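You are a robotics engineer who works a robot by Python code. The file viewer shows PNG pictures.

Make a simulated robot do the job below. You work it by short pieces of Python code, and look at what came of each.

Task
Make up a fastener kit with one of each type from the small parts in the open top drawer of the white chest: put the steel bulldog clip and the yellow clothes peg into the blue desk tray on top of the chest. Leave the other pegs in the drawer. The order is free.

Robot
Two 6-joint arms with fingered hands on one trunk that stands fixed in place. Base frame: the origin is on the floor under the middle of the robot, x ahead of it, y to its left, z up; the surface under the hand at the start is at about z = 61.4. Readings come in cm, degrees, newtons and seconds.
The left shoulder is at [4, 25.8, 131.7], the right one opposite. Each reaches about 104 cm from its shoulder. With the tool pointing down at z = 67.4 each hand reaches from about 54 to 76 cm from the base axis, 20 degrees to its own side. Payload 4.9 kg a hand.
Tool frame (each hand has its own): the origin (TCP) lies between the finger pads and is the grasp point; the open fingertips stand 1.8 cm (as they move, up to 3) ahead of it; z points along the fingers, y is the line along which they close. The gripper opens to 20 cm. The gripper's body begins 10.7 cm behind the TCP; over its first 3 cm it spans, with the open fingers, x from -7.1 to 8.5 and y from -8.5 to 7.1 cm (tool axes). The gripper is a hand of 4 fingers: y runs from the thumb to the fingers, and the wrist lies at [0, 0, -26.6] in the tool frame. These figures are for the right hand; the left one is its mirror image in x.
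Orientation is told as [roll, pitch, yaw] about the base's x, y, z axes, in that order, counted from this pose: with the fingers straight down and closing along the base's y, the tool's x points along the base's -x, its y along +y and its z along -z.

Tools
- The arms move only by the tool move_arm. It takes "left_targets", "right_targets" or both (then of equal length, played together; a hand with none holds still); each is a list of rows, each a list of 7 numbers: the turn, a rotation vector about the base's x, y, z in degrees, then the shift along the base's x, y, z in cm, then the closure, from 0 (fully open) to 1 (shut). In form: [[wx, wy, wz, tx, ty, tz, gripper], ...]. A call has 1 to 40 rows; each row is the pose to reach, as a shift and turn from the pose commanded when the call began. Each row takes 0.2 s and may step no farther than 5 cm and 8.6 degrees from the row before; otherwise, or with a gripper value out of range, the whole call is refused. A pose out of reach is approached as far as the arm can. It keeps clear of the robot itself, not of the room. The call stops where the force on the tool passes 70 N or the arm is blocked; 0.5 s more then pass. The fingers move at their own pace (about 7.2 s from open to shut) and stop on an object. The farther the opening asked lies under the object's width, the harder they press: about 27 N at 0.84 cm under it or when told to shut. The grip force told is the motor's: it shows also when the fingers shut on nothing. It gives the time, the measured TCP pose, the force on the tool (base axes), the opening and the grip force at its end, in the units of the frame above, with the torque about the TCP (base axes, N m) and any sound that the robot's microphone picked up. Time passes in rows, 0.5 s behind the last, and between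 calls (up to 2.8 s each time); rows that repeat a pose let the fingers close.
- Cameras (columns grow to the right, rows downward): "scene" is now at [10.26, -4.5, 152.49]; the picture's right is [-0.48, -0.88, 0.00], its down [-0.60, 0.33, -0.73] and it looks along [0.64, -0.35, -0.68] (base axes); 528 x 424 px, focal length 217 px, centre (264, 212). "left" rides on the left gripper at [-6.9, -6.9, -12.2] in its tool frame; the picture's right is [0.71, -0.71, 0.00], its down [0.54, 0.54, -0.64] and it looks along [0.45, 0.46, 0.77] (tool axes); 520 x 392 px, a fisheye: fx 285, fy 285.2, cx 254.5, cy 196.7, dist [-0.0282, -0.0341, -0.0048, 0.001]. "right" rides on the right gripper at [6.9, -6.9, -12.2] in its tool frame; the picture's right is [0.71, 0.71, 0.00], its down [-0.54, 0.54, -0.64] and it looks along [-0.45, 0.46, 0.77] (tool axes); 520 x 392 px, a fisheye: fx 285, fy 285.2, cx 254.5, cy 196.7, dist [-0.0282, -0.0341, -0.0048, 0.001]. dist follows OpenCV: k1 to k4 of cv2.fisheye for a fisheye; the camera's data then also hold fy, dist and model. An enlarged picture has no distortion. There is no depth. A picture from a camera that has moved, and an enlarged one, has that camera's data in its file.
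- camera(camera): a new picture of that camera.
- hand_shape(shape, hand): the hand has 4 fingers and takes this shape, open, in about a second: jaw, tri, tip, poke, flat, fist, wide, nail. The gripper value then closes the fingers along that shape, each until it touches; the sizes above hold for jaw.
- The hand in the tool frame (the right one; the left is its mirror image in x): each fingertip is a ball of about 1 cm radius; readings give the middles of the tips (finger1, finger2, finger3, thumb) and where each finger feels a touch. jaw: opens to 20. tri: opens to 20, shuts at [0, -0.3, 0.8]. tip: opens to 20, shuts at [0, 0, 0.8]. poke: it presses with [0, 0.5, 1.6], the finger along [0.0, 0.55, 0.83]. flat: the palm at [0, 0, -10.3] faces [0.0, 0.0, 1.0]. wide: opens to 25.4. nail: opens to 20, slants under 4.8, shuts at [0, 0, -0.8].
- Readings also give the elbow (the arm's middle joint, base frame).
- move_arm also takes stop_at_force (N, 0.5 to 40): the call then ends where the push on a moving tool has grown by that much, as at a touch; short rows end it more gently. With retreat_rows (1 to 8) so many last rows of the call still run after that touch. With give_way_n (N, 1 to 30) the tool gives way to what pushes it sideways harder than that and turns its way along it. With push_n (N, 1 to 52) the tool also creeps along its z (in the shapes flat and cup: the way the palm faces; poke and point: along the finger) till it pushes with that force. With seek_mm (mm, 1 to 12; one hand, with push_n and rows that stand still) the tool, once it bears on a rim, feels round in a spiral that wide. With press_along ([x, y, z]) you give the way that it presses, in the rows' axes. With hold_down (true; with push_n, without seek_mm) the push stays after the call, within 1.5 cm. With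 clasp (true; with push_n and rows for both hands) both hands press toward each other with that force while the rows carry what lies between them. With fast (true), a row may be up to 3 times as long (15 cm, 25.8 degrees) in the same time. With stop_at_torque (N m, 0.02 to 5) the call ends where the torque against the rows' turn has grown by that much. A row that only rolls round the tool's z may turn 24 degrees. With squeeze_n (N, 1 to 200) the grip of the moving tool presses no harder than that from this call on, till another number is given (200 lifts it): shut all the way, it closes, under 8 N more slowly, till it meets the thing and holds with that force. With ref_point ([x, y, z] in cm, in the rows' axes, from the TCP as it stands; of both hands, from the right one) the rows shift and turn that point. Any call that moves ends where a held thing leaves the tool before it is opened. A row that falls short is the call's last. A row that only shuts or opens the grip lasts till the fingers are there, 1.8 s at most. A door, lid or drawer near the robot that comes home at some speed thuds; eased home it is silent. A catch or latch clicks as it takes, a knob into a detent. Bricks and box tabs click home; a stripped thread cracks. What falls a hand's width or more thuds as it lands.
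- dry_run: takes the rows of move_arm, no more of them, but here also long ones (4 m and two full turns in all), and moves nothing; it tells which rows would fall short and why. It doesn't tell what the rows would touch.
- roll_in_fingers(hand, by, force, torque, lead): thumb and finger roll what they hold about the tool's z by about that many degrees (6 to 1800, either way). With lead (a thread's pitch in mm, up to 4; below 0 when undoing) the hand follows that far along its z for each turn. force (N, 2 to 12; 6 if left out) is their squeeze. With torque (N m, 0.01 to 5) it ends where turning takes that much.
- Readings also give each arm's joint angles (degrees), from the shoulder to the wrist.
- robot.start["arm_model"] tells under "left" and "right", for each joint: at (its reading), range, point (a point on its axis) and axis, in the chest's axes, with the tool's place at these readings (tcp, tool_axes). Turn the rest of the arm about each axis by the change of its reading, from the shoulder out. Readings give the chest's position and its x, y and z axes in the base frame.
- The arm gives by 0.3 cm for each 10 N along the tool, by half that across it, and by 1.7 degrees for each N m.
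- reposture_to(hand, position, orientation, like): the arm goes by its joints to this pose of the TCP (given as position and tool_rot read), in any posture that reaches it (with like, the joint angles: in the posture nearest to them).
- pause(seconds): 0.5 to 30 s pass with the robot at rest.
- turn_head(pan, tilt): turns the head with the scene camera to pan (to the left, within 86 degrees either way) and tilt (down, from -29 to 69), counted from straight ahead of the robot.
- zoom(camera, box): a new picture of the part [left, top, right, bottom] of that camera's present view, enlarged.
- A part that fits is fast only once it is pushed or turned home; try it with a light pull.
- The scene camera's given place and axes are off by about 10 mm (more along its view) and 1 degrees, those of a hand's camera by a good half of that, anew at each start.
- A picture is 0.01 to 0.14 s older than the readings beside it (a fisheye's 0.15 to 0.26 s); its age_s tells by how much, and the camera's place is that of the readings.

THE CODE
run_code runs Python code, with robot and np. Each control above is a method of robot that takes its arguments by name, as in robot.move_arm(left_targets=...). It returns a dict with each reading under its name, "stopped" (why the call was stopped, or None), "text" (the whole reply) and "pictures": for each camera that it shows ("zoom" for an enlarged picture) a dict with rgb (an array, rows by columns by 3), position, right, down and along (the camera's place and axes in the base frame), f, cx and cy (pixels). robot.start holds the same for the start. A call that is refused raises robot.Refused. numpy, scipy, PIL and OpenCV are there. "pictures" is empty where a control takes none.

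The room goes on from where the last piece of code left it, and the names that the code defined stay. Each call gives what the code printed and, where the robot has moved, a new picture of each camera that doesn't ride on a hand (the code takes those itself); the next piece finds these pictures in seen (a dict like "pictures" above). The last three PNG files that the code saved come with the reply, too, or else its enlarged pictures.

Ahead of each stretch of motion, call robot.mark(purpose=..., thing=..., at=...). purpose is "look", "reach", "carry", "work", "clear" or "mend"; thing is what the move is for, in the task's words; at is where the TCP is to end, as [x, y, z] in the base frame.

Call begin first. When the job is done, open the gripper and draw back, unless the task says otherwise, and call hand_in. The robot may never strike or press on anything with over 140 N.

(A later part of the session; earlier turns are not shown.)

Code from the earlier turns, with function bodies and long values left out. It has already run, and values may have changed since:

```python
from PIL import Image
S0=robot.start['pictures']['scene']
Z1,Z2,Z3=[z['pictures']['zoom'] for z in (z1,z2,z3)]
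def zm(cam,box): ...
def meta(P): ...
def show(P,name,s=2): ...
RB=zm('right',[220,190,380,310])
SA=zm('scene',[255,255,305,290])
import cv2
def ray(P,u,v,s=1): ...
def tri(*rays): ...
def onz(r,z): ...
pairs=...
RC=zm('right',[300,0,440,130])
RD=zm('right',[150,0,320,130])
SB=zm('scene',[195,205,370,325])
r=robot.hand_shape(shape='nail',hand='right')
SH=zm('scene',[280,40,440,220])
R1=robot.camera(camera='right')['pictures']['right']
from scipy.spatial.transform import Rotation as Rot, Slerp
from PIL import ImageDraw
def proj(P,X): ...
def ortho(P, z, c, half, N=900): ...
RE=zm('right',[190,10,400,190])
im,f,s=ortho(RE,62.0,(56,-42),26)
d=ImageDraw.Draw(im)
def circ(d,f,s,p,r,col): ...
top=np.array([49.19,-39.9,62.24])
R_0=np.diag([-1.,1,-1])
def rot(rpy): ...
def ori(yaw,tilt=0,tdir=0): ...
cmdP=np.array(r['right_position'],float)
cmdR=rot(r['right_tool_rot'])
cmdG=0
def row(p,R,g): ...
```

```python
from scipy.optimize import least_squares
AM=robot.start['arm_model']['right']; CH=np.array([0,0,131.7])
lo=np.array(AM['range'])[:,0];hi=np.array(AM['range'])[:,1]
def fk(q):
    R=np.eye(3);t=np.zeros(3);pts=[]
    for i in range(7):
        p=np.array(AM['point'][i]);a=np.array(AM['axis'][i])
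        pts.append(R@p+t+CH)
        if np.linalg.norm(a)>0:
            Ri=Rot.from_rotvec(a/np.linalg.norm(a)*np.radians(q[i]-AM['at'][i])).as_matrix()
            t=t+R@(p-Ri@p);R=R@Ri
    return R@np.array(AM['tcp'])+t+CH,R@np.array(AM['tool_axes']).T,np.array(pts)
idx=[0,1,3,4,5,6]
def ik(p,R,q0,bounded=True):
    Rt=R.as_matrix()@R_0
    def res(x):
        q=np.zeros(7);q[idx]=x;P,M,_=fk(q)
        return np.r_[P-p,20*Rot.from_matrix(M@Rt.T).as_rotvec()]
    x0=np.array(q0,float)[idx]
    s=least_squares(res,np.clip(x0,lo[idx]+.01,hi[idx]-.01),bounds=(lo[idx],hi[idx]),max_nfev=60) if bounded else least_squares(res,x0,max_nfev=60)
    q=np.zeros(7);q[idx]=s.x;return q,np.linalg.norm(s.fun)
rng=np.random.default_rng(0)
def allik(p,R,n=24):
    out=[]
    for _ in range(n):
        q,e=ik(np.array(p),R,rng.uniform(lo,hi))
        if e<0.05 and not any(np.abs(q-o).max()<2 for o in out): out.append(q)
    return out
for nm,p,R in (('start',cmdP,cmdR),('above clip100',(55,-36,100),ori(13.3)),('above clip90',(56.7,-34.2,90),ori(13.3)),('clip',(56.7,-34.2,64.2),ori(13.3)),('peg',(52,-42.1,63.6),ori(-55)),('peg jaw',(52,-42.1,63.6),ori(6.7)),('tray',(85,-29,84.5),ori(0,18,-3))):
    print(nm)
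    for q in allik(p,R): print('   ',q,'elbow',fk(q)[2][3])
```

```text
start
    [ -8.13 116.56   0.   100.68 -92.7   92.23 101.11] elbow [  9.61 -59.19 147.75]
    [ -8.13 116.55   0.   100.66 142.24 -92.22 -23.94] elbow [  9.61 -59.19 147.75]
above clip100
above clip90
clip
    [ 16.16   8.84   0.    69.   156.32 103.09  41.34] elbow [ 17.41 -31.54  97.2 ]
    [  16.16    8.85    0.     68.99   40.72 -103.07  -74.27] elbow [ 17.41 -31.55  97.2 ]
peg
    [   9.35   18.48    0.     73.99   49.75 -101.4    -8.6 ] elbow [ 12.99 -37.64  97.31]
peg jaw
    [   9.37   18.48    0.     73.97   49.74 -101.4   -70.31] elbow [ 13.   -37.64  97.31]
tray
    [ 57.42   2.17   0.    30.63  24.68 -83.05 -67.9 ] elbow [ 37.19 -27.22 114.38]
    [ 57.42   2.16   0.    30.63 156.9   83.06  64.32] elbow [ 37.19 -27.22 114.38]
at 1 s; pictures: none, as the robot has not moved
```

```python
qB=np.array([16.16,8.85,0,69,40.7,-103,105.7])
for z in (64,70,76,82,86,90,95,100):
    for tilt in (0,10,20):
        q,e=ik(np.array([56.7,-34.2,z]),ori(193.3,tilt,-9),qB)
        print(z,tilt,q,round(e,2),fk(q)[2][3])
q0=np.array(r['right_joint angles'])
for yaw in (193.3,13.3):
    qq=qB.copy(); qq[6]=105 if yaw>100 else -75
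    q1,e=ik(np.array([56.7,-36,92]),ori(yaw,15,-9),qq)
    print(yaw,q1,e)
    for s_ in np.linspace(0,1,11):
        P,M,pts=fk(q0+(q1-q0)*s_)
        u=np.array([56.7,-36,92])-cmdP;u/=np.linalg.norm(u)
        print('  ',P,M[:,2],pts[3],pts[5],round(np.linalg.norm(np.cross(P-cmdP,u)),1))
```

```text
64 0 [  16.19    8.8     0.     68.66   40.48 -102.68  105.52] 0.0 [ 17.43 -31.52  97.2 ]
64 10 [  8.45   9.04   0.    78.03  34.88 -91.55 102.22] 0.0 [ 12.66 -31.68  95.73]
64 20 [  1.56   9.02   0.    84.4   28.14 -78.24  98.71] 0.0 [  8.28 -31.66  94.95]
70 0 [  15.26    9.96    0.     78.44   47.79 -115.06  112.89] 0.0 [ 16.84 -32.26  97.11]
70 10 [   7.82   10.4     0.     87.31   41.   -102.94  108.35] 0.0 [ 12.24 -32.55  95.79]
70 20 [  0.83  10.56   0.    93.71  33.36 -89.04 103.91] 0.0 [  7.81 -32.65  95.07]
76 0 [  15.84   11.19    0.     86.19   56.6  -127.81  121.56] 0.0 [ 17.14 -33.05  97.38]
76 10 [   8.59   11.89    0.     94.88   48.24 -114.54  115.38] 0.0 [ 12.69 -33.5   96.09]
76 20 [  1.49  12.33   0.   101.48  39.48 -99.95 109.79] 0.0 [  8.22 -33.78  95.34]
82 0 [  17.73   12.42    0.     92.3    68.13 -142.11  132.77] 0.0 [ 18.22 -33.84  97.99]
82 10 [  10.67   13.45    0.    100.99   57.17 -126.9   123.88] 0.0 [ 13.94 -34.49  96.64]
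82 20 [   3.48   14.29    0.    107.88   46.87 -111.34  116.68] 0.0 [  9.47 -35.02  95.81]
86 0 [  19.67   13.2     0.     95.56   78.96 -154.    143.33] 0.0 [ 19.31 -34.33  98.59]
86 10 [  12.77   14.47    0.    104.29   64.56 -136.    130.87] 0.0 [ 15.18 -35.14  97.19]
86 20 [   5.57   15.64    0.    111.42   52.72 -119.37  122.06] 0.0 [ 10.75 -35.87  96.25]
90 0 [  20.92   14.84    0.     99.24   90.85 -164.    153.99] 0.73 [ 19.94 -35.37  99.18]
90 10 [  15.43   15.42    0.    107.     73.84 -146.47  139.7 ] 0.0 [ 16.73 -35.73  97.9 ]
90 20 [   8.27   16.96    0.    114.37   59.57 -127.97  128.29] 0.0 [ 12.38 -36.69  96.85]
95 0 [  20.99   20.08    0.    104.83  100.09 -164.    158.63] 2.74 [ 19.62 -38.62 100.15]
95 10 [  19.3    16.64    0.    109.68   91.33 -164.    156.37] 0.11 [ 18.91 -36.49  99.04]
95 20 [  12.49   18.42    0.    117.21   70.11 -140.06  137.92] 0.0 [ 14.86 -37.6   97.84]
100 0 [  22.22   26.63    0.    109.01  111.46 -164.    164.57] 4.32 [ 19.65 -42.53 102.06]
100 10 [  20.62   22.55    0.    113.79  101.05 -164.    161.5 ] 1.89 [ 19.2  -40.12 100.6 ]
100 20 [  17.62   19.51    0.    119.07   84.95 -155.64  151.73] 0.0 [ 17.77 -38.28  99.17]
193.3 [  13.19   20.68    0.    111.47   73.06 -139.59  137.12] 1.5346762615805563e-11
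   [ 48.65 -55.4  113.82] [ 0.  0. -1.] [  9.61 -59.15 147.84] [ 48.64 -55.43 140.39] 0.1
   [ 56.2 -48.1 113.1] [ 0.32  0.33 -0.89] [  8.4  -61.48 142.27] [ 47.64 -56.78 136.71] 7.7
   [ 63.44 -43.26 117.44] [ 0.62  0.52 -0.58] [  7.6  -62.81 136.34] [ 46.97 -57.2  132.95] 17.3
   [ 69.05 -43.59 123.71] [ 0.84  0.49 -0.21] [  7.24 -63.1  130.23] [ 46.62 -56.71 129.28] 24.9
   [ 72.29 -48.81 127.52] [0.97 0.25 0.06] [  7.33 -62.35 124.15] [ 46.59 -55.36 125.88] 28.2
   [ 73.13 -55.74 125.79] [ 0.99 -0.09  0.11] [  7.88 -60.57 118.3 ] [ 46.84 -53.24 122.88] 27.2
   [ 71.96 -60.16 118.5 ] [ 0.93 -0.37 -0.07] [  8.83 -57.82 112.86] [ 47.31 -50.43 120.44] 24.3
   [ 69.21 -59.32 108.48] [ 0.8  -0.46 -0.38] [ 10.13 -54.18 108.02] [ 47.94 -47.07 118.63] 20.5
   [ 65.27 -53.32  99.43] [ 0.63 -0.38 -0.68] [ 11.68 -49.74 103.92] [ 48.63 -43.27 117.55] 15.1
   [ 60.74 -44.58  93.84] [ 0.43 -0.2  -0.88] [ 13.4  -44.63 100.7 ] [ 49.32 -39.18 117.22] 7.8
   [ 56.7 -36.   92. ] [ 0.26 -0.04 -0.97] [ 15.16 -38.99  98.46] [ 49.9  -34.92 117.66] 0.0
13.3 [  13.2    20.7     0.    111.45   73.07 -139.56  -42.9 ] 1.7324435990291672e-11
   [ 48.65 -55.4  113.82] [ 0.  0. -1.] [  9.61 -59.15 147.84] [ 48.64 -55.43 140.39] 0.1
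   [ 56.19 -48.1  113.1 ] [ 0.32  0.33 -0.89] [  8.4  -61.48 142.27] [ 47.65 -56.79 136.71] 7.7
   [ 63.43 -43.26 117.44] [ 0.62  0.52 -0.58] [  7.6  -62.81 136.34] [ 46.97 -57.2  132.95] 17.3
   [ 69.04 -43.59 123.71] [ 0.84  0.49 -0.21] [  7.24 -63.1  130.24] [ 46.62 -56.71 129.29] 24.9
   [ 72.29 -48.81 127.51] [0.97 0.25 0.06] [  7.34 -62.35 124.16] [ 46.59 -55.37 125.88] 28.2
   [ 73.13 -55.73 125.79] [ 0.99 -0.09  0.11] [  7.88 -60.58 118.31] [ 46.84 -53.24 122.89] 27.2
   [ 71.97 -60.16 118.51] [ 0.93 -0.37 -0.07] [  8.83 -57.83 112.87] [ 47.31 -50.45 120.44] 24.3
   [ 69.22 -59.32 108.48] [ 0.8  -0.46 -0.38] [ 10.13 -54.19 108.03] [ 47.94 -47.08 118.64] 20.5
   [ 65.28 -53.32  99.43] [ 0.63 -0.38 -0.68] [ 11.69 -49.75 103.93] [ 48.64 -43.29 117.55] 15.1
   [ 60.74 -44.58  93.85] [ 0.43 -0.2  -0.88] [ 13.41 -44.64 100.71] [ 49.33 -39.19 117.22] 7.8
   [ 56.7 -36.   92. ] [ 0.26 -0.04 -0.97] [ 15.16 -39.    98.47] [ 49.91 -34.93 117.67] 0.0
at 1 s; pictures: none, as the robot has not moved
```

```python
def st(r):
    print('stopped',r['stopped'],'t',r['clock'])
    for k in r:
        if k.startswith('right') : print('  ',k,r[k])
    for ln in r['text'].split('\n'):
        if not ln.startswith(('left_','right_','chest','head','clock')): print('  >',ln)
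pA=np.array([56.7,-36,92.]);RAo=ori(13.3,15,-9)
robot.mark(purpose='reach',thing='steel bulldog clip',at=[56.7,-34.2,64.3])
try:
    r=robot.reposture_to(hand='right',position=pA.tolist(),orientation=RAo.as_euler('xyz',degrees=True).tolist(),like=[13.2,20.7,0,111.45,73.07,-139.56,-42.9])
    st(r);cmdP=pA;cmdR=RAo
    R2=robot.camera(camera='right')['pictures']['right'];show(R2,'r2.png')
except robot.Refused as e: print('refused',e)
```

```text
stopped None t 10.1
   right_position [56.7, -36.03, 91.93]
   right_tool_rot [-5.7, -13.7, 14.0]
   right_ft_force [0.1, 0.7, 0.1]
   right_torque [0.01, -0.01, 0.01]
   right_finger_gap 19.96
   right_gripper_force 0.2
   right_shape nail
   right_fingertips [[14.64, 0.08, -1.24], [0.04, 10.9, 0.84], [-14.65, 0.03, -1.33], [-0.01, -11.02, 0.75]]
   right_joint angles [13.3, 20.5, 0.0, 111.3, 73.2, -139.9, -42.8]
   right_elbow [15.13, -38.81, 98.56]
at 10 s; pictures: scene, r2.png
```

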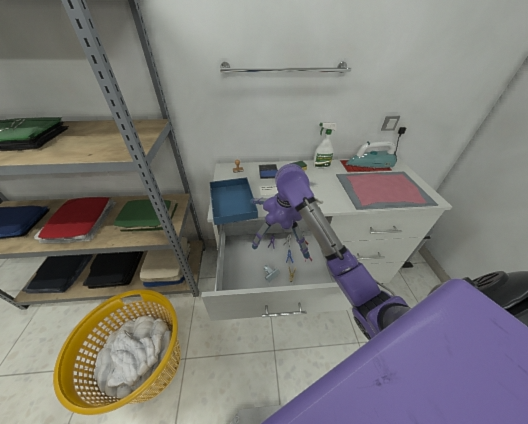

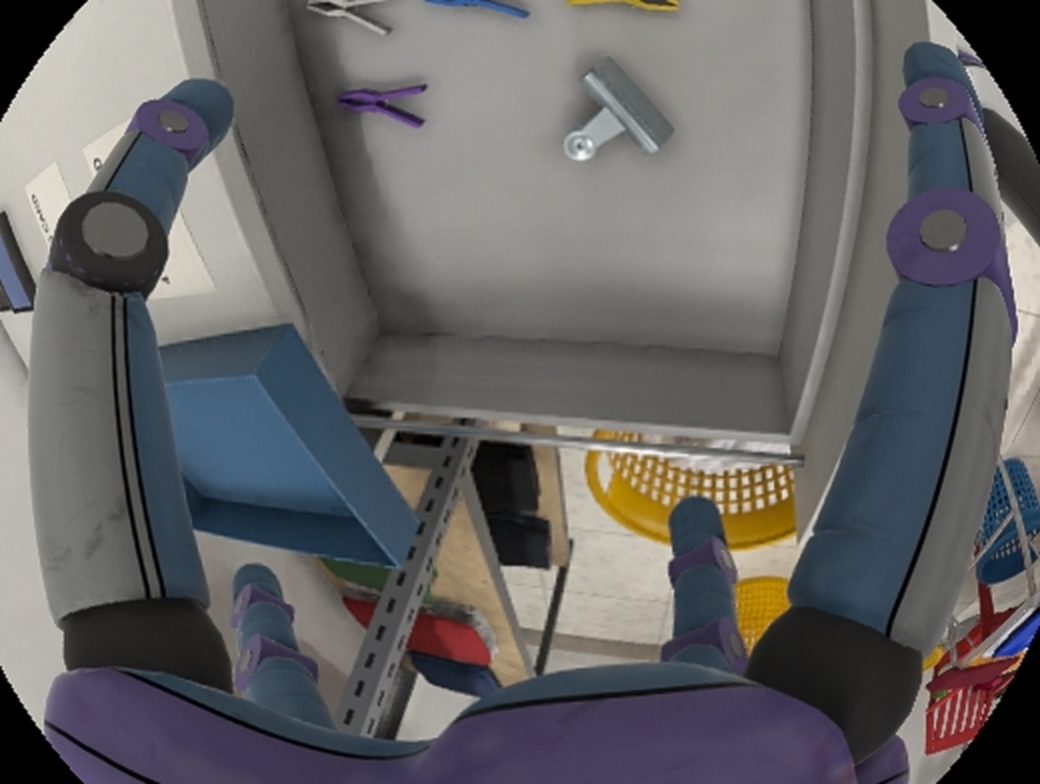

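```python
R2a=zm('right',[272,18,348,90]);show(R2a,'r2a.png')
R2b=zm('right',[90,150,230,295]);show(R2b,'r2b.png')
S2=zm('scene',[240,200,320,290]);show(S2,'s2.png')
r2=r
print(meta(R2a))
```

```text
{'position': array([ 48.59, -43.73, 102.75]), 'right': array([-0.82,  0.52, -0.24]), 'down': array([0.23, 0.68, 0.7 ]), 'along': array([ 0.52,  0.52, -0.68]), 'f': 1332.4, 'cx': -57.2, 'cy': 1046.2, 'age_s': 0.187}
at 10 s; pictures: r2a.png, r2b.png, s2.png
```

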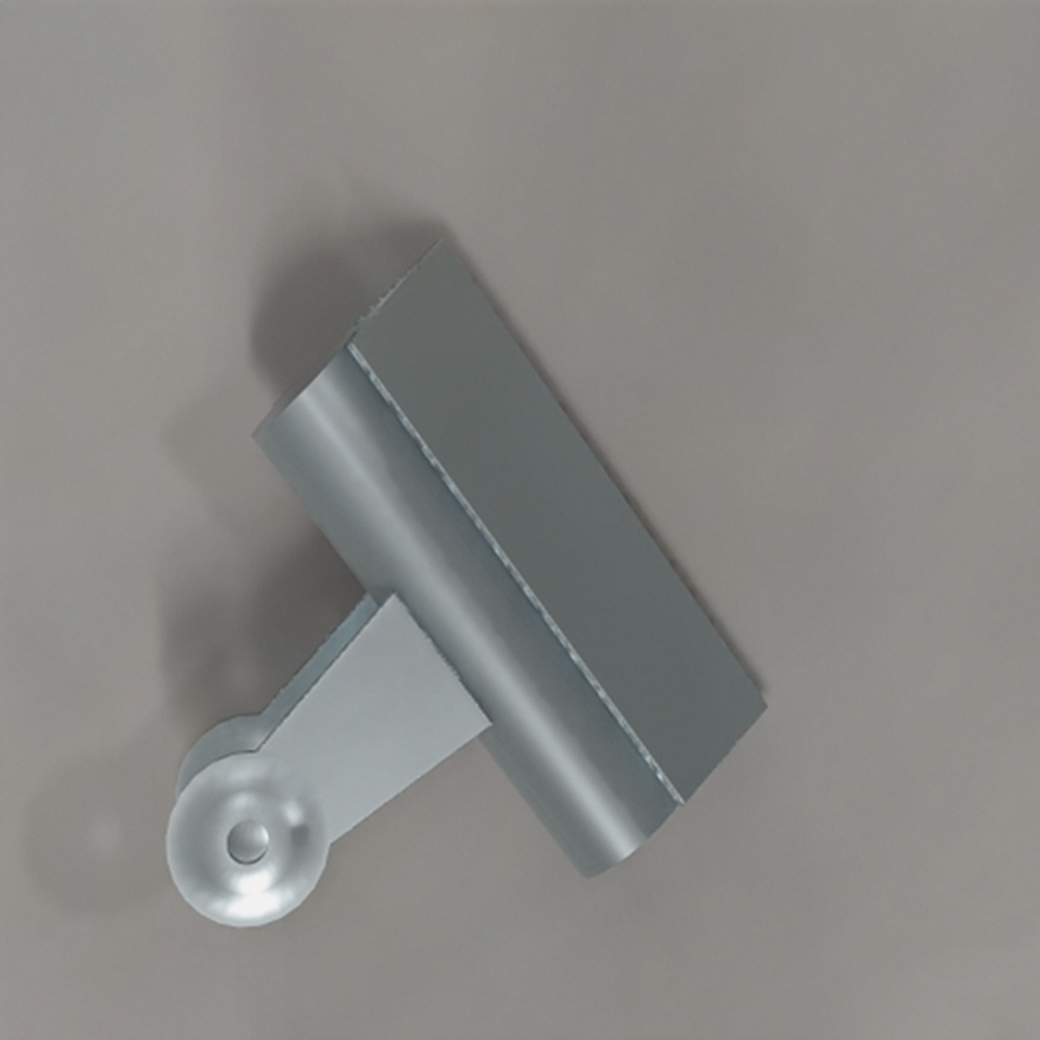

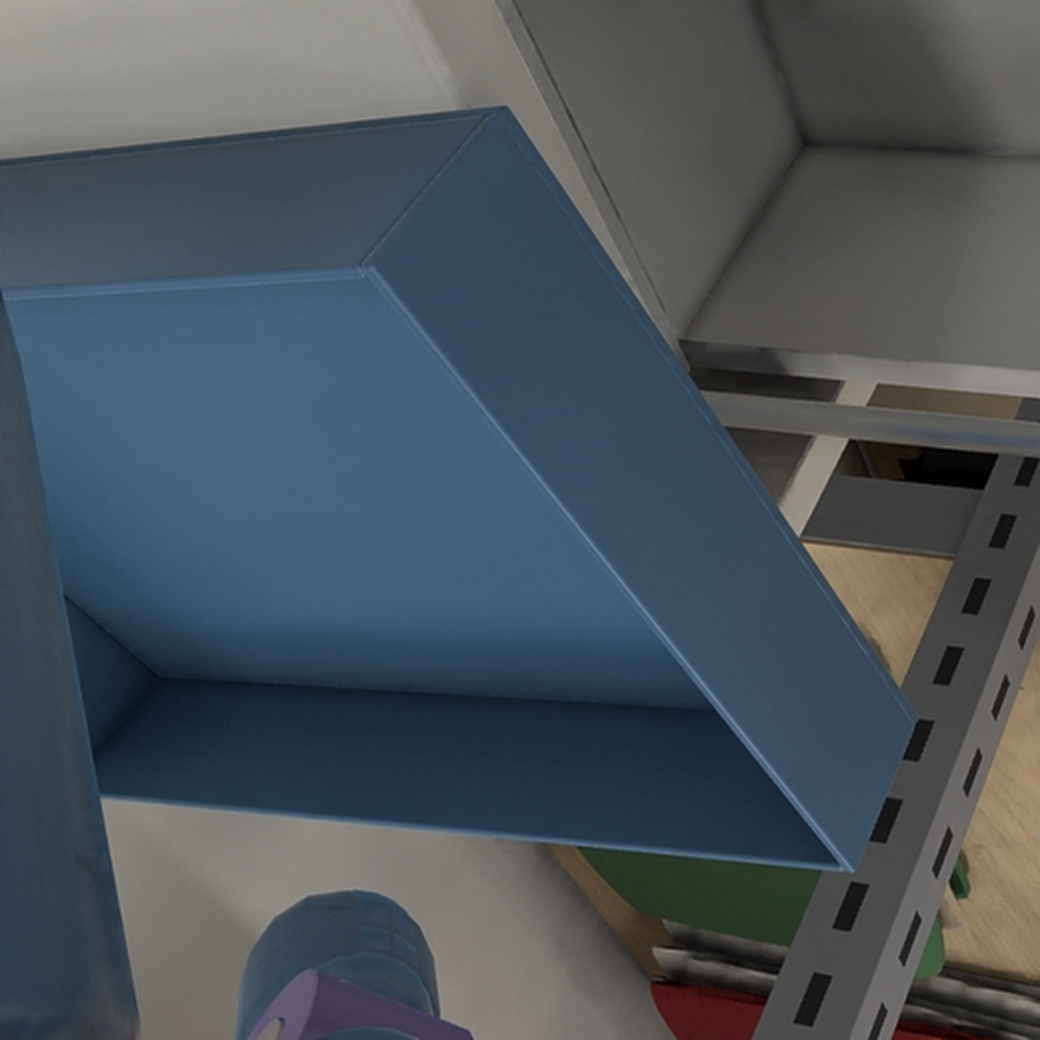

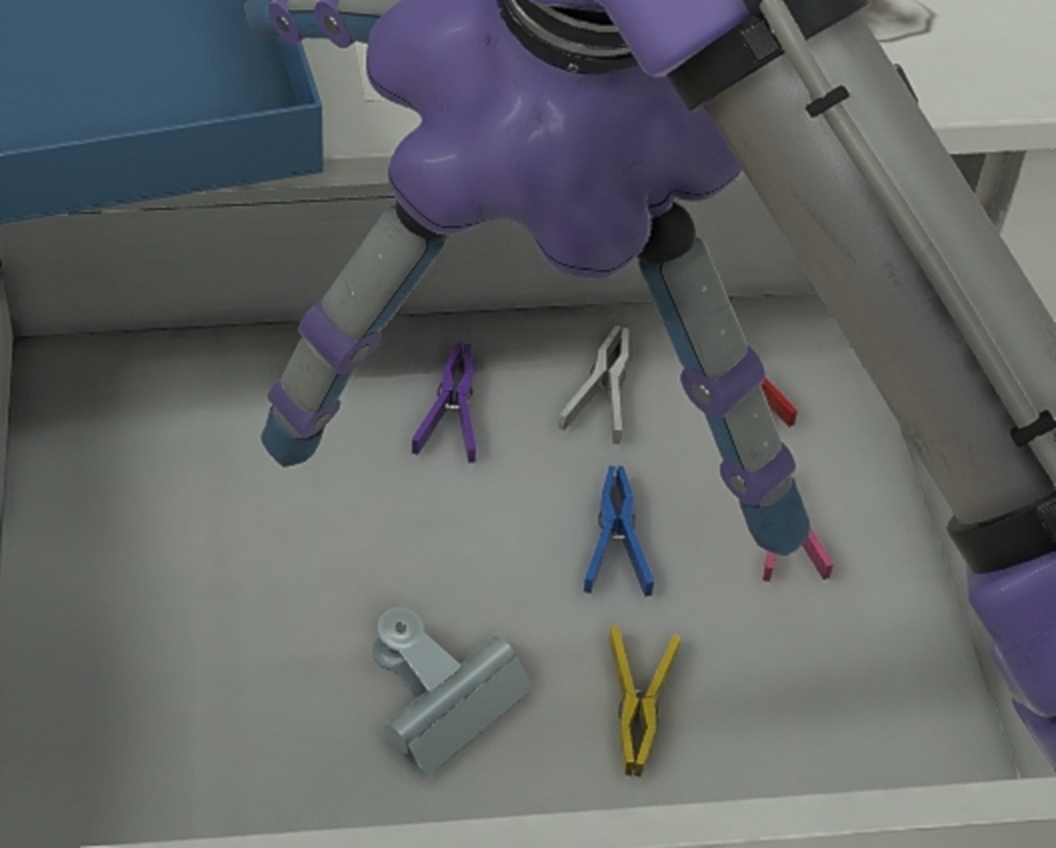

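```python
obs={k:list(v) for k,v in pairs.items()}
obs['clip hole'].append((R2a,248,843,2))
obs['clip jaw L'].append((R2a,768,706,2))
obs['clip jaw R'].append((R2a,442,240,2))
obs['clip plate top L'].append((R2a,685,801,2))
obs['clip plate top R'].append((R2a,353,343,2))
obs['tray FR top'].append((R2b,369,267,2))
obs['tray FL top'].append((R2b,853,871,2))
obs['tray FR bot'].append((R2b,505,106,2))
obs['back L floor']=[(SB,185,248,2),(RB,552,218,2),(R2b,804,146,2)]
obs['handle end']=[(SB,671,708,2),(RC,410,392,2)]
obs['tray BL floor']=[(Z3,62,203,1),(RB,457,733,2),(R2b,160,678,2)]
obs['tray FL bot']=[(Z3,77,397,1),(R2b,916,718,2)]
def isscene(P): return np.linalg.norm(np.array(P['position'])-S0['position'])<0.5
def corr(P,x):
    e=x[:6] if isscene(P) else x[6:12]
    M=np.stack([P['right'],P['down'],P['along']],1)
    M2=M@Rot.from_rotvec(np.radians(e[3:])).as_matrix()
    Q=dict(P);Q['position']=np.array(P['position'])+M@e[:3];Q['right'],Q['down'],Q['along']=M2.T
    return Q
known=[]
def ba():
    names=list(obs);X0=np.array([tri(*[ray(*o) for o in obs[k]])[0] for k in names])
    def res(x):
        X=dict(zip(names,x[12:].reshape(-1,3)));out=[x[:12]/np.array([.7,.7,1.2,.7,.7,.7,.4,.4,.6,.4,.4,.4])]
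        cache={}
        def one(p,o):
            P,u,v,s=o
            if id(P) not in cache: cache[id(P)]=corr(P,x)
            o_,d=ray(cache[id(P)],u,v,s)
            return np.cross(p-o_,d)/(0.04+0.0008*np.linalg.norm(p-o_))
        for k in names:
            for o in obs[k]: out.append(one(X[k],o))
        for p,o in known: out.append(one(p,o))
        for grp in (['tray FR top','tray FL top','tray BL top','tray BR top'],['card FL','card FR','card BL','top BL','tray FR bot','tray FL bot'],['clip jaw L','clip jaw R'],['peg leg L','peg leg R','peg nose','peg pivot']):
            z=np.array([X[k][2] for k in grp]);out.append((z-z.mean())/0.08)
        return np.concatenate(out)
    s=least_squares(res,np.r_[np.zeros(12),X0.ravel()])
    C=np.linalg.inv(s.jac.T@s.jac);sd=np.sqrt(np.diag(C))
    print('cam',s.x[:12],'rms',np.sqrt(np.mean(s.fun**2)))
    X=dict(zip(names,s.x[12:].reshape(-1,3)))
    for k,e in zip(names,sd[12:].reshape(-1,3)): print(k,X[k],e)
    return s.x[:12],X
cal,X=ba()
```

```text
cam [ 0.06  0.57 -0.2   0.46  0.62  0.02 -0.12 -0.46 -0.68 -0.22 -0.36 -0.5 ] rms 0.37707586810305144
clip hole [ 60.11 -34.3   63.78] [0.24 0.24 0.57]
clip jaw L [ 53.54 -32.04  61.45] [0.2  0.23 0.56]
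clip jaw R [ 55.23 -39.25  61.44] [0.22 0.22 0.56]
clip plate top L [ 54.76 -31.77  62.75] [0.21 0.24 0.56]
clip plate top R [ 56.45 -38.95  62.74] [0.23 0.22 0.58]
peg leg L [ 55.57 -44.25  62.58] [0.24 0.23 0.56]
peg leg R [ 53.56 -46.74  62.58] [0.24 0.22 0.57]
peg nose [ 48.76 -40.87  62.58] [0.21 0.22 0.56]
peg pivot [ 51.51 -43.1   62.58] [0.23 0.22 0.56]
tray FR top [ 74.31 -37.55  86.51] [0.27 0.29 0.46]
tray FL top [ 79.61 -18.37  86.53] [0.3  0.35 0.46]
tray BL top [106.69 -25.96  86.49] [0.43 0.45 0.47]
tray BR top [101.3  -45.13  86.5 ] [0.39 0.41 0.47]
tray FR bot [ 74.27 -37.58  82.1 ] [0.28 0.29 0.48]
card FL [ 77.79 -41.98  82.09] [0.29 0.3  0.48]
card FR [ 73.03 -53.72  82.08] [0.28 0.27 0.48]
card BL [ 84.84 -44.8   82.1 ] [0.32 0.33 0.48]
top BL [130.85 -37.47  82.08] [0.6  0.56 0.48]
back L floor [ 89.41 -24.99  61.66] [0.39 0.38 0.57]
handle end [ 32.58 -35.91  68.74] [0.16 0.21 0.56]
tray BL floor [105.83 -26.08  82.74] [0.45 0.45 0.5 ]
tray FL bot [ 79.58 -18.31  82.12] [0.32 0.35 0.47]
at 10 s; pictures: none, as the robot has not moved
```

```python
from scipy.interpolate import PchipInterpolator
def path(wps,n,ts=None,ease=True):
    # wps: list of (p,R,g); smooth path from commanded pose
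    Ps=np.array([cmdP]+[np.array(w[0],float) for w in wps]);Gs=np.array([cmdG]+[w[2] for w in wps],float)
    W=np.array([np.zeros(3)]+[(w[1]*cmdR.inv()).as_rotvec() for w in wps])
    if ts is None:
        L=np.r_[0,np.cumsum(np.linalg.norm(np.diff(Ps,axis=0),axis=1)+15*np.linalg.norm(np.diff(W,axis=0),axis=1)+1e-3)];ts=L/L[-1]
    u=np.arange(1,n+1)/n
    if ease: u=0.25*u+0.75*(3*u**2-2*u**3)
    P=PchipInterpolator(ts,Ps)(u);Wv=PchipInterpolator(ts,W)(u);G=np.clip(PchipInterpolator(ts,Gs)(u),0,1)
    return [[*map(float,np.degrees(w)),*map(float,p-cmdP),float(g)] for p,w,g in zip(P,Wv,G)]
def poses(rows): return [(cmdP+np.array(r_[3:6]),Rot.from_rotvec(np.radians(r_[:3]))*cmdR,r_[6]) for r_ in rows]
def go(rows,**kw):
    global cmdP,cmdR,cmdG,r
    end=poses(rows)[-1]
    r=robot.move_arm(right_targets=rows,**kw);st(r)
    cmdP,cmdR,cmdG=end
    if r['stopped']: cmdP=np.array(r['right_position'],float)
    return r
Q=corr(R2a,cal)
jm=(X['clip jaw L']+X['clip jaw R'])/2;ax=X['clip jaw L']-X['clip jaw R'];ax/=np.linalg.norm(ax);fw=np.array([ax[1],-ax[0],0])
print('yaw',np.degrees(np.arctan2(fw[1],fw[0])),[(onz(ray(Q,*p,2),62.3)-jm)@fw for p in ((253,435),(590,877))])
nrm=np.array([0.9075,-0.42,0])
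Qc=corr(RC,cal);wa,wb=onz(ray(Qc,0,240,2),61.4),onz(ray(Qc,535,965,2),61.4);print(wa,wb,wa@nrm,wb@nrm)
Q2=corr(R2,cal);print([onz(ray(Q2,*p,2),61.4)@nrm for p in ((779,356),(808,150),(810,20))])
rows=path([((56.4,-35.25,70),ori(13.2),0.49)],16)
for rw in rows: rw[6]=0.49
for p,R,g in poses(rows)[::3]: print(p,(p+R.apply(R_0@[14.6,0,-1.25]))@nrm-1.1,p+R.apply(R_0@[-14.6,0,-1.25]))
t=robot.dry_run(right_targets=rows)['text'];print(t)
if 'fall short' not in t:
    robot.mark(purpose='reach',thing='steel bulldog clip',at=[56.2,-35.2,64.3])
    go(rows)
    R3=robot.camera(camera='right')['pictures']['right'];show(R3,'r3.png')
    S3=zm('scene',[235,225,315,295]);show(S3,'s3.png')
```

```text
yaw 13.206526699804568 [np.float64(3.00869230988341), np.float64(2.935147747389236)]
[ 32.44 -52.86  61.4 ] [53.   -8.96 61.4 ] 51.63576026145192 51.865693208707704
[np.float64(51.287011433885546), np.float64(51.75751198181004), np.float64(51.937675329836445)]
[ 56.69 -35.98  91.47] 54.095233838477974 [ 70.16 -32.51  96.09]
[ 56.65 -35.87  88.05] 53.9256800221103 [ 70.29 -32.42  92.15]
[ 56.58 -35.69  82.88] 53.71064908973485 [ 70.44 -32.29  86.18]
[ 56.5  -35.5   77.28] 53.533085071579016 [ 70.55 -32.13  79.7 ]
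[ 56.43 -35.34  72.55] 53.42825413419447 [ 70.6  -31.99  74.21]
[ 56.4  -35.25  70.  ] 53.3888138619006 [ 70.61 -31.92  71.25]
every row is in reach
right fingertips at the last pose, as now bent (base frame): [[42.2, -38.6, 71.3], [53.9, -24.6, 69.2], [70.6, -31.9, 71.3], [58.9, -46.0, 69.2]]
stopped None t 13.5
   right_position [56.41, -35.29, 70.06]
   right_tool_rot [0.2, -0.3, 13.3]
   right_ft_force [0.5, 0.1, 0.2]
   right_torque [0.03, 0.0, 0.0]
   right_finger_gap 10.13
   right_gripper_force 0.0
   right_shape nail
   right_fingertips [[14.64, 0.08, -1.24], [-0.03, 6.11, 0.82], [-14.3, 0.04, -1.15], [-0.01, -6.05, 0.78]]
   right_joint angles [14.7, 11.4, 0.0, 78.9, 49.2, -114.7, -67.4]
   right_elbow [16.32, -33.32, 97.38]
   right joints allow a turn about the tool's z of [240.0, -100.0]
  > right joints allow a turn about the tool's z of: [240.0, -100.0]
at 14 s; pictures: scene, r3.png, s3.png
```

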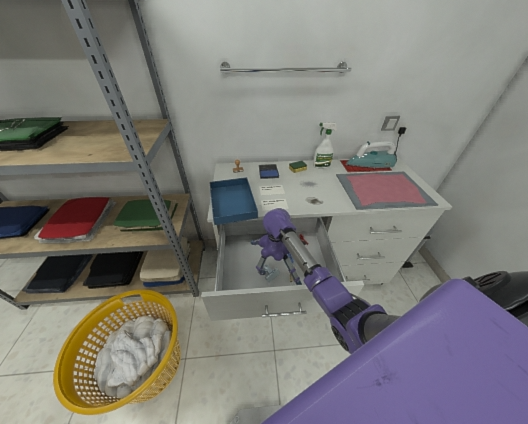

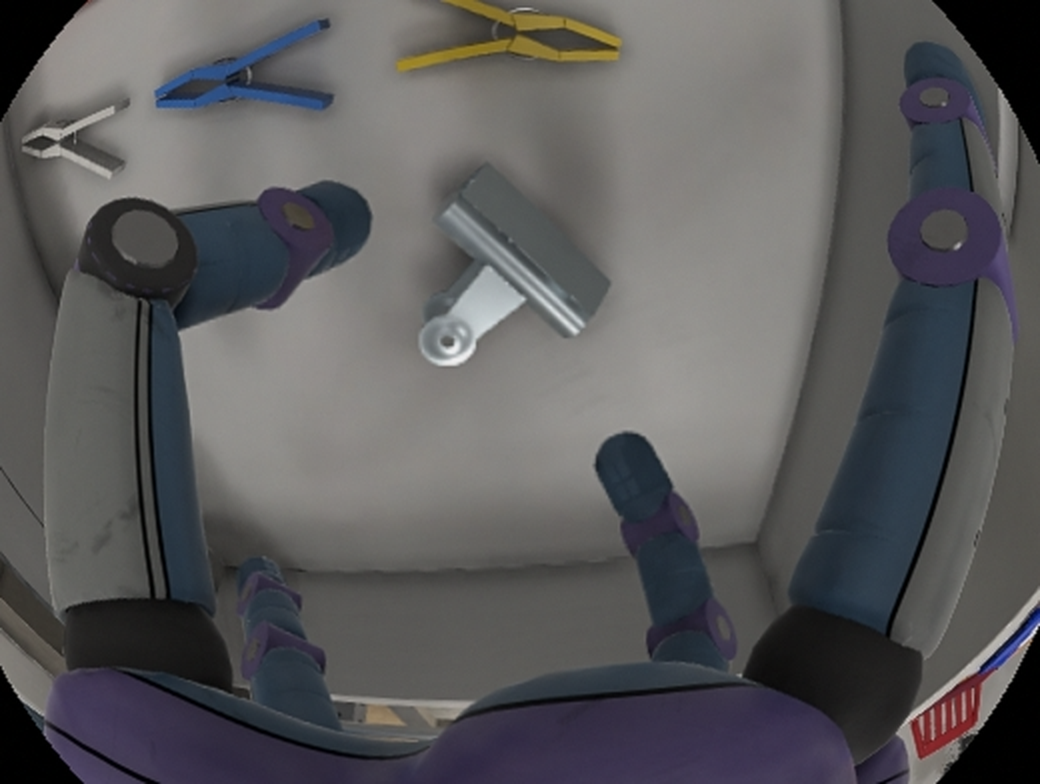

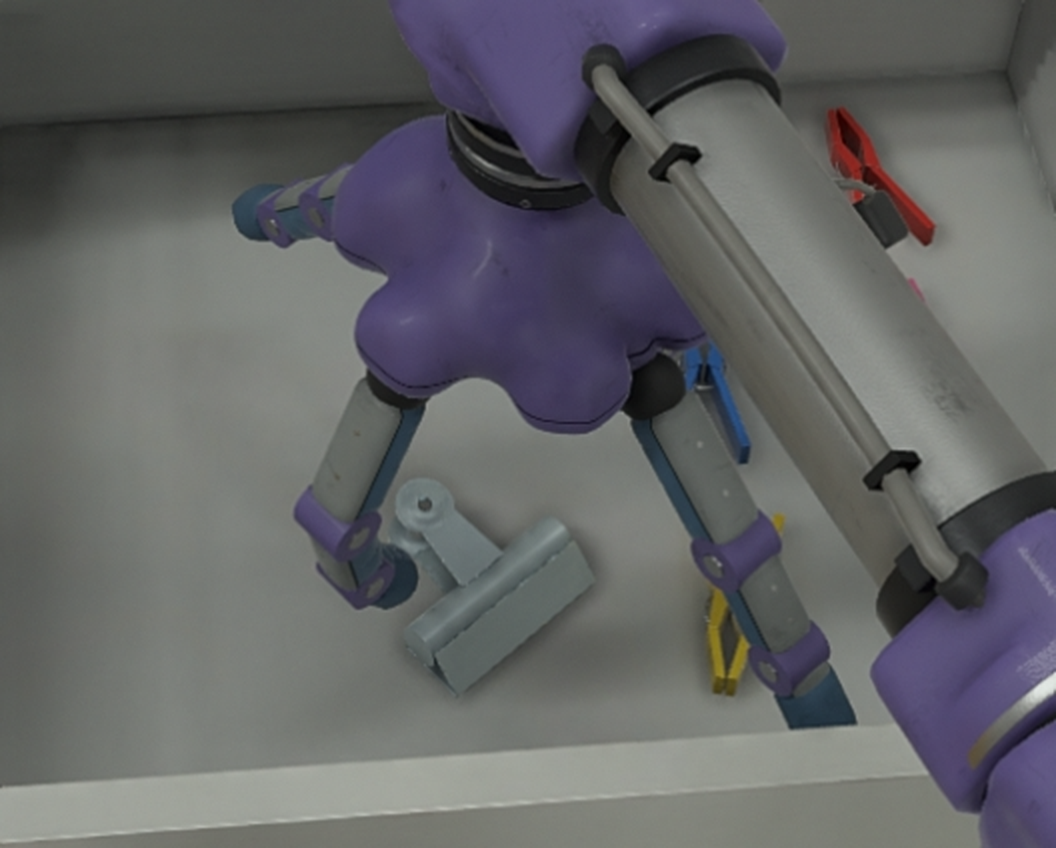

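```python
r3=r
R3a=zm('right',[135,70,350,270]);show(R3a,'r3a.png')
R3b=zm('right',[190,0,320,70]);show(R3b,'r3b.png')
```

```text
at 14 s; pictures: r3a.png, r3b.png
```

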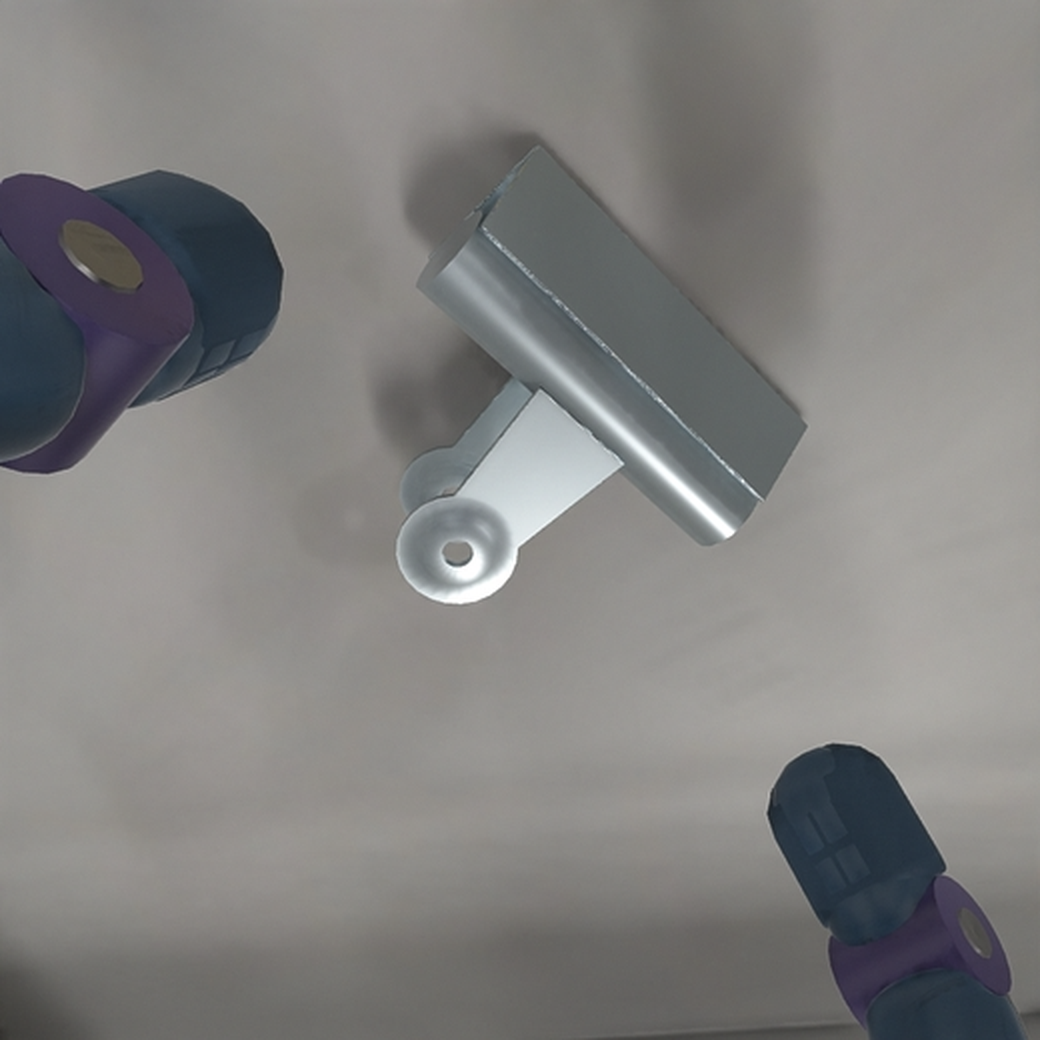

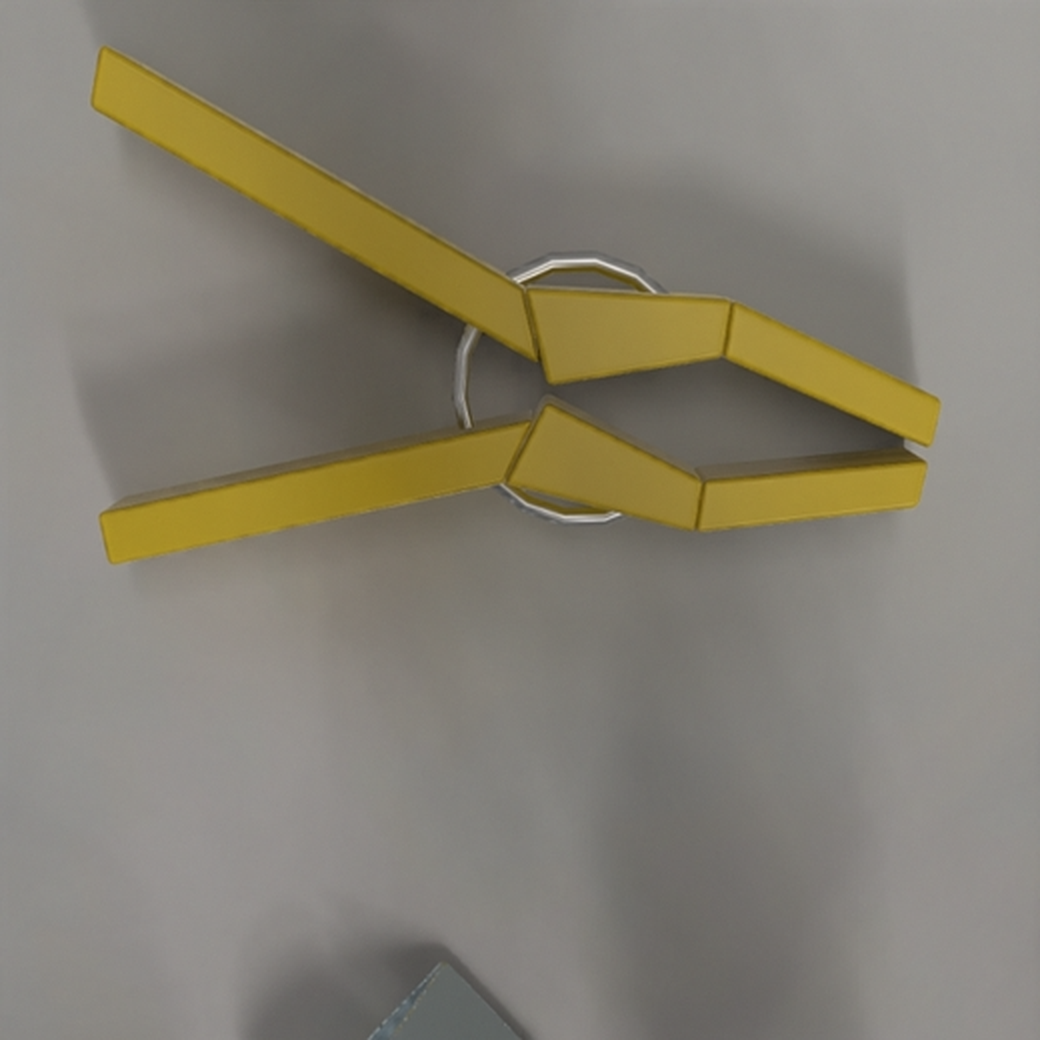

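```python
obs['clip hole'].append((R3a,457,553,2))
obs['clip jaw L'].append((R3a,807,426,2))
obs['clip jaw R'].append((R3a,538,147,2))
obs['clip plate top L'].append((R3a,764,501,2))
obs['clip plate top R'].append((R3a,484,227,2))
obs['peg leg L'].append((R3b,105,538,2))
obs['peg leg R'].append((R3b,98,76,2))
obs['peg nose'].append((R3b,931,454,2))
obs['peg pivot'].append((R3b,549,394,2))
def tips(r):
    M=rot(r['right_tool_rot']).as_matrix()@R_0
    return np.array(r['right_position'])+np.array(r['right_fingertips'])@M.T
T=tips(r3)
print('nominal',proj(R3a,T[[3,1]])*2,'cal',proj(corr(R3a,cal),T[[3,1]])*2)
cal,X=ba()
print('cal',proj(corr(R3a,cal),T[[3,1]])*2)
im=Image.fromarray(R3a['rgb']).resize((1040,1040));d=ImageDraw.Draw(im)
Q=corr(R3a,cal)
for c in T[[3,1]]:
    v=c-Q['position'];v/=np.linalg.norm(v);a=np.cross(v,[0,0,1]);a/=np.linalg.norm(a);b=np.cross(v,a)
    pts=proj(Q,[c+np.cos(t)*a+np.sin(t)*b for t in np.linspace(0,6.3,40)])*2
    d.line([tuple(p) for p in pts],fill='red',width=2)
im.save('chk.png')
```

```text
nominal [[193.84 293.4 ]
 [849.03 815.79]] cal [[233.8  342.46]
 [853.63 836.14]]
cam [-0.08  0.56 -0.29  0.47  0.66 -0.21  0.01 -0.21 -0.78 -0.08 -0.32 -0.72] rms 0.38196663922326773
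clip hole [ 59.99 -34.25  63.93] [0.18 0.2  0.34]
clip jaw L [ 53.41 -32.03  61.67] [0.15 0.19 0.32]
clip jaw R [ 55.1  -39.2   61.67] [0.17 0.18 0.33]
clip plate top L [ 54.63 -31.74  62.99] [0.15 0.19 0.32]
clip plate top R [ 56.3  -38.9   62.98] [0.18 0.19 0.37]
peg leg L [ 55.48 -44.26  62.81] [0.19 0.18 0.32]
peg leg R [ 53.49 -46.73  62.81] [0.19 0.18 0.32]
peg nose [ 48.69 -40.89  62.8 ] [0.16 0.17 0.32]
peg pivot [ 51.42 -43.07  62.81] [0.17 0.18 0.32]
tray FR top [ 74.21 -37.37  86.69] [0.24 0.23 0.3 ]
tray FL top [ 79.39 -18.24  86.69] [0.24 0.29 0.3 ]
tray BL top [106.4  -25.75  86.65] [0.34 0.39 0.32]
tray BR top [101.14 -44.88  86.66] [0.35 0.33 0.32]
tray FR bot [ 74.15 -37.42  82.29] [0.24 0.23 0.31]
card FL [ 77.67 -41.82  82.28] [0.25 0.24 0.32]
card FR [ 72.99 -53.57  82.27] [0.26 0.22 0.32]
card BL [ 84.72 -44.62  82.29] [0.28 0.27 0.32]
top BL [130.47 -37.17  82.26] [0.49 0.48 0.33]
back L floor [ 89.16 -24.89  61.89] [0.3  0.32 0.39]
handle end [ 32.5  -35.92  68.97] [0.14 0.18 0.35]
tray BL floor [105.53 -25.88  82.92] [0.37 0.38 0.37]
tray FL bot [ 79.33 -18.19  82.3 ] [0.25 0.29 0.31]
cal [[225.78 325.12]
 [842.96 823.97]]
at 14 s; pictures: chk.png
```

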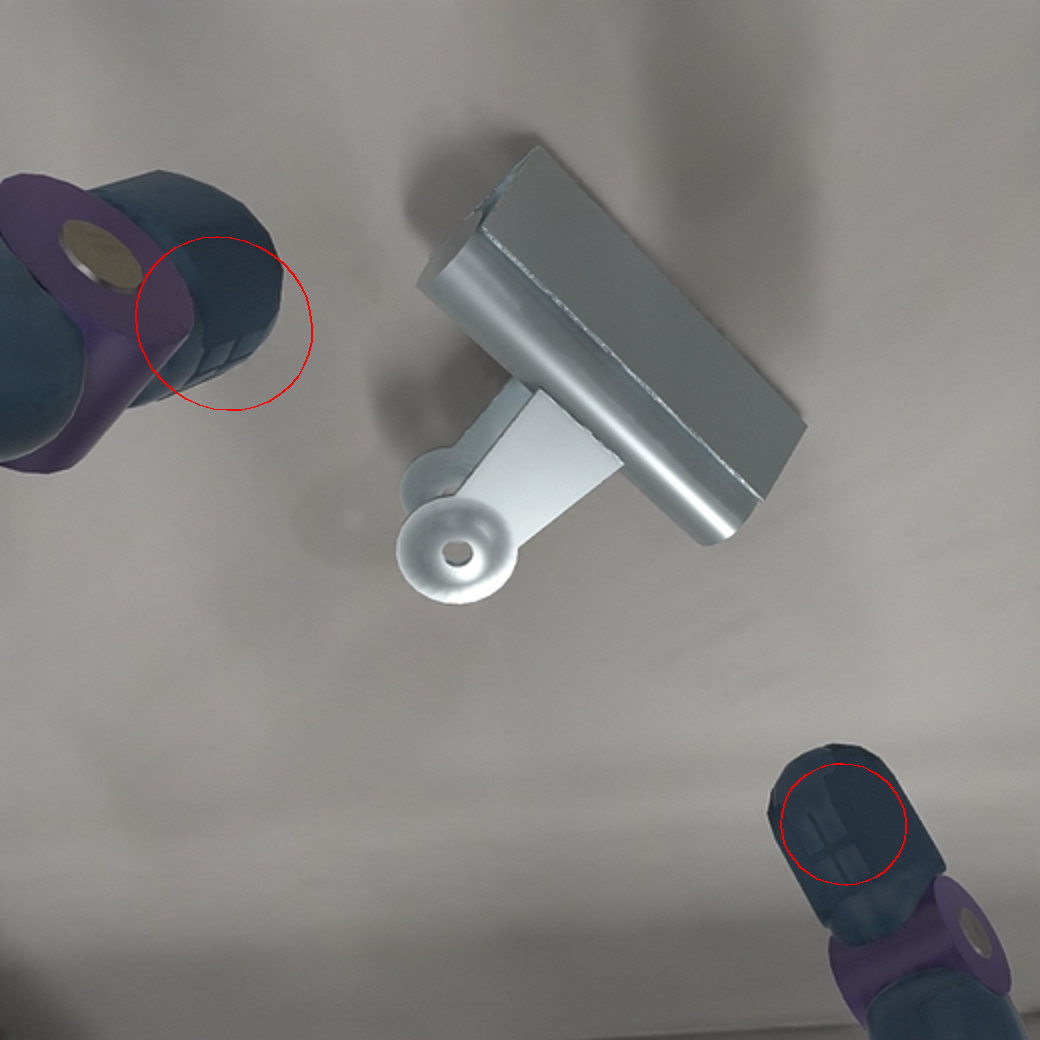

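```python
T2=tips(r2)
known=[(T[3],(R3a,187,277,2)),(T[1],(R3a,836,810,2)),(T[0],(R3,932,70,2)),(T[2],(R3,258,578,2)),(T2[3],(R2,200,112,2)),(T2[1],(R2,695,521,2))]
cal,X=ba()
for p,o in known: print(proj(corr(o[0],cal),p)*2,o[1:3])
Q=corr(R3a,cal)
jm=(X['clip jaw L']+X['clip jaw R'])/2;ax=X['clip jaw L']-X['clip jaw R'];ax/=np.linalg.norm(ax);fw=np.array([ax[1],-ax[0],0])
print(jm,fw,np.degrees(np.arctan2(fw[1],fw[0])))
# barrel end face seen by the scene camera (left end)
Qs=corr(SA,cal)
for uv in ((235,548),(212,517),(208,535),(225,565),(252,582),(260,565),(238,528),(299,630)):
    o,dd=ray(Qs,*uv,2);p=o+dd*((X['clip jaw L']-o)@ax)/(dd@ax);print(uv,round((p-jm)@fw,2),round(p[2]-jm[2],2))
```

```text
cam [-0.89  0.69 -0.05  0.31  0.7  -0.6   0.19  0.26 -0.17  0.3   0.08 -0.8 ] rms 0.645165033921119
clip hole [ 59.94 -33.64  63.82] [0.09 0.08 0.19]
clip jaw L [ 53.38 -31.45  61.57] [0.06 0.08 0.17]
clip jaw R [ 55.1  -38.59  61.58] [0.06 0.06 0.18]
clip plate top L [ 54.6  -31.16  62.88] [0.06 0.09 0.18]
clip plate top R [ 56.29 -38.28  62.9 ] [0.08 0.07 0.24]
peg leg L [ 55.57 -43.59  62.61] [0.07 0.05 0.18]
peg leg R [ 53.6  -46.08  62.61] [0.07 0.06 0.17]
peg nose [ 48.77 -40.25  62.61] [0.06 0.06 0.17]
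peg pivot [ 51.5  -42.42  62.61] [0.06 0.05 0.17]
tray FR top [ 74.52 -36.61  86.19] [0.15 0.08 0.12]
tray FL top [ 79.52 -17.45  86.19] [0.16 0.14 0.11]
tray BL top [106.45 -24.92  86.12] [0.26 0.16 0.13]
tray BR top [101.33 -44.07  86.14] [0.25 0.13 0.13]
tray FR bot [ 74.4  -36.67  81.81] [0.14 0.08 0.13]
card FL [ 77.95 -41.1   81.79] [0.15 0.1  0.13]
card FR [ 73.33 -52.89  81.79] [0.15 0.09 0.13]
card BL [ 84.97 -43.88  81.8 ] [0.18 0.11 0.13]
top BL [130.22 -36.23  81.74] [0.36 0.19 0.14]
back L floor [ 89.07 -24.16  61.41] [0.24 0.14 0.27]
handle end [ 32.6  -35.4   68.84] [0.08 0.11 0.24]
tray BL floor [105.67 -25.01  82.27] [0.29 0.15 0.16]
tray FL bot [ 79.35 -17.43  81.82] [0.17 0.14 0.12]
[185.81 276.48] (187, 277)
[831.04 808.13] (836, 810)
[936.12  78.06] (932, 70)
[259.57 579.92] (258, 578)
[196.25 110.74] (200, 112)
[693.97 516.41] (695, 521)
[ 54.24 -35.02  61.58] [0.97 0.23 0.  ] 13.561177802023332
(235, 548) 2.15 0.57
(212, 517) 2.9 0.89
(208, 535) 3.0 0.02
(225, 565) 2.44 -0.5
(252, 582) 1.58 -0.1
(260, 565) 1.36 0.88
(238, 528) 2.08 1.47
(299, 630) 0.08 -0.15
at 14 s; pictures: none, as the robot has not moved
```

```python
gp=jm+2.2*fw;gp[2]=63.25;print(gp)
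robot.mark(purpose='reach',thing='steel bulldog clip',at=gp.tolist())
rows=path([((gp[0],gp[1]-0.05,66),ori(13.5),0.52),(gp,ori(13.5),0.55)],10)
go(rows,stop_at_force=4)
R4=robot.camera(camera='right')['pictures']['right'];show(R4,'r4.png')
S4=zm('scene',[245,245,305,293]);show(S4,'s4.png')
```

```text
[ 56.38 -34.51  63.25]
stopped None t 16.9
   right_position [56.33, -34.51, 63.49]
   right_tool_rot [0.3, -0.3, 13.3]
   right_ft_force [-0.4, 0.0, 1.4]
   right_torque [0.08, 0.06, -0.02]
   right_finger_gap 9.08
   right_gripper_force 0.0
   right_shape nail
   right_fingertips [[14.64, 0.08, -1.24], [-0.05, 5.51, 0.78], [-14.03, -0.03, -0.8], [0.03, -5.47, 0.78]]
   right_touch [None, [0.18, 5.26, 1.94], None, None]
   right_joint angles [15.7, 9.2, 0.0, 68.4, 40.6, -101.3, -75.3]
   right_elbow [16.85, -31.84, 96.92]
   right joints allow a turn about the tool's z of [240.0, -90.0]
  > right joints allow a turn about the tool's z of: [240.0, -90.0]
at 17 s; pictures: scene, r4.png, s4.png
```

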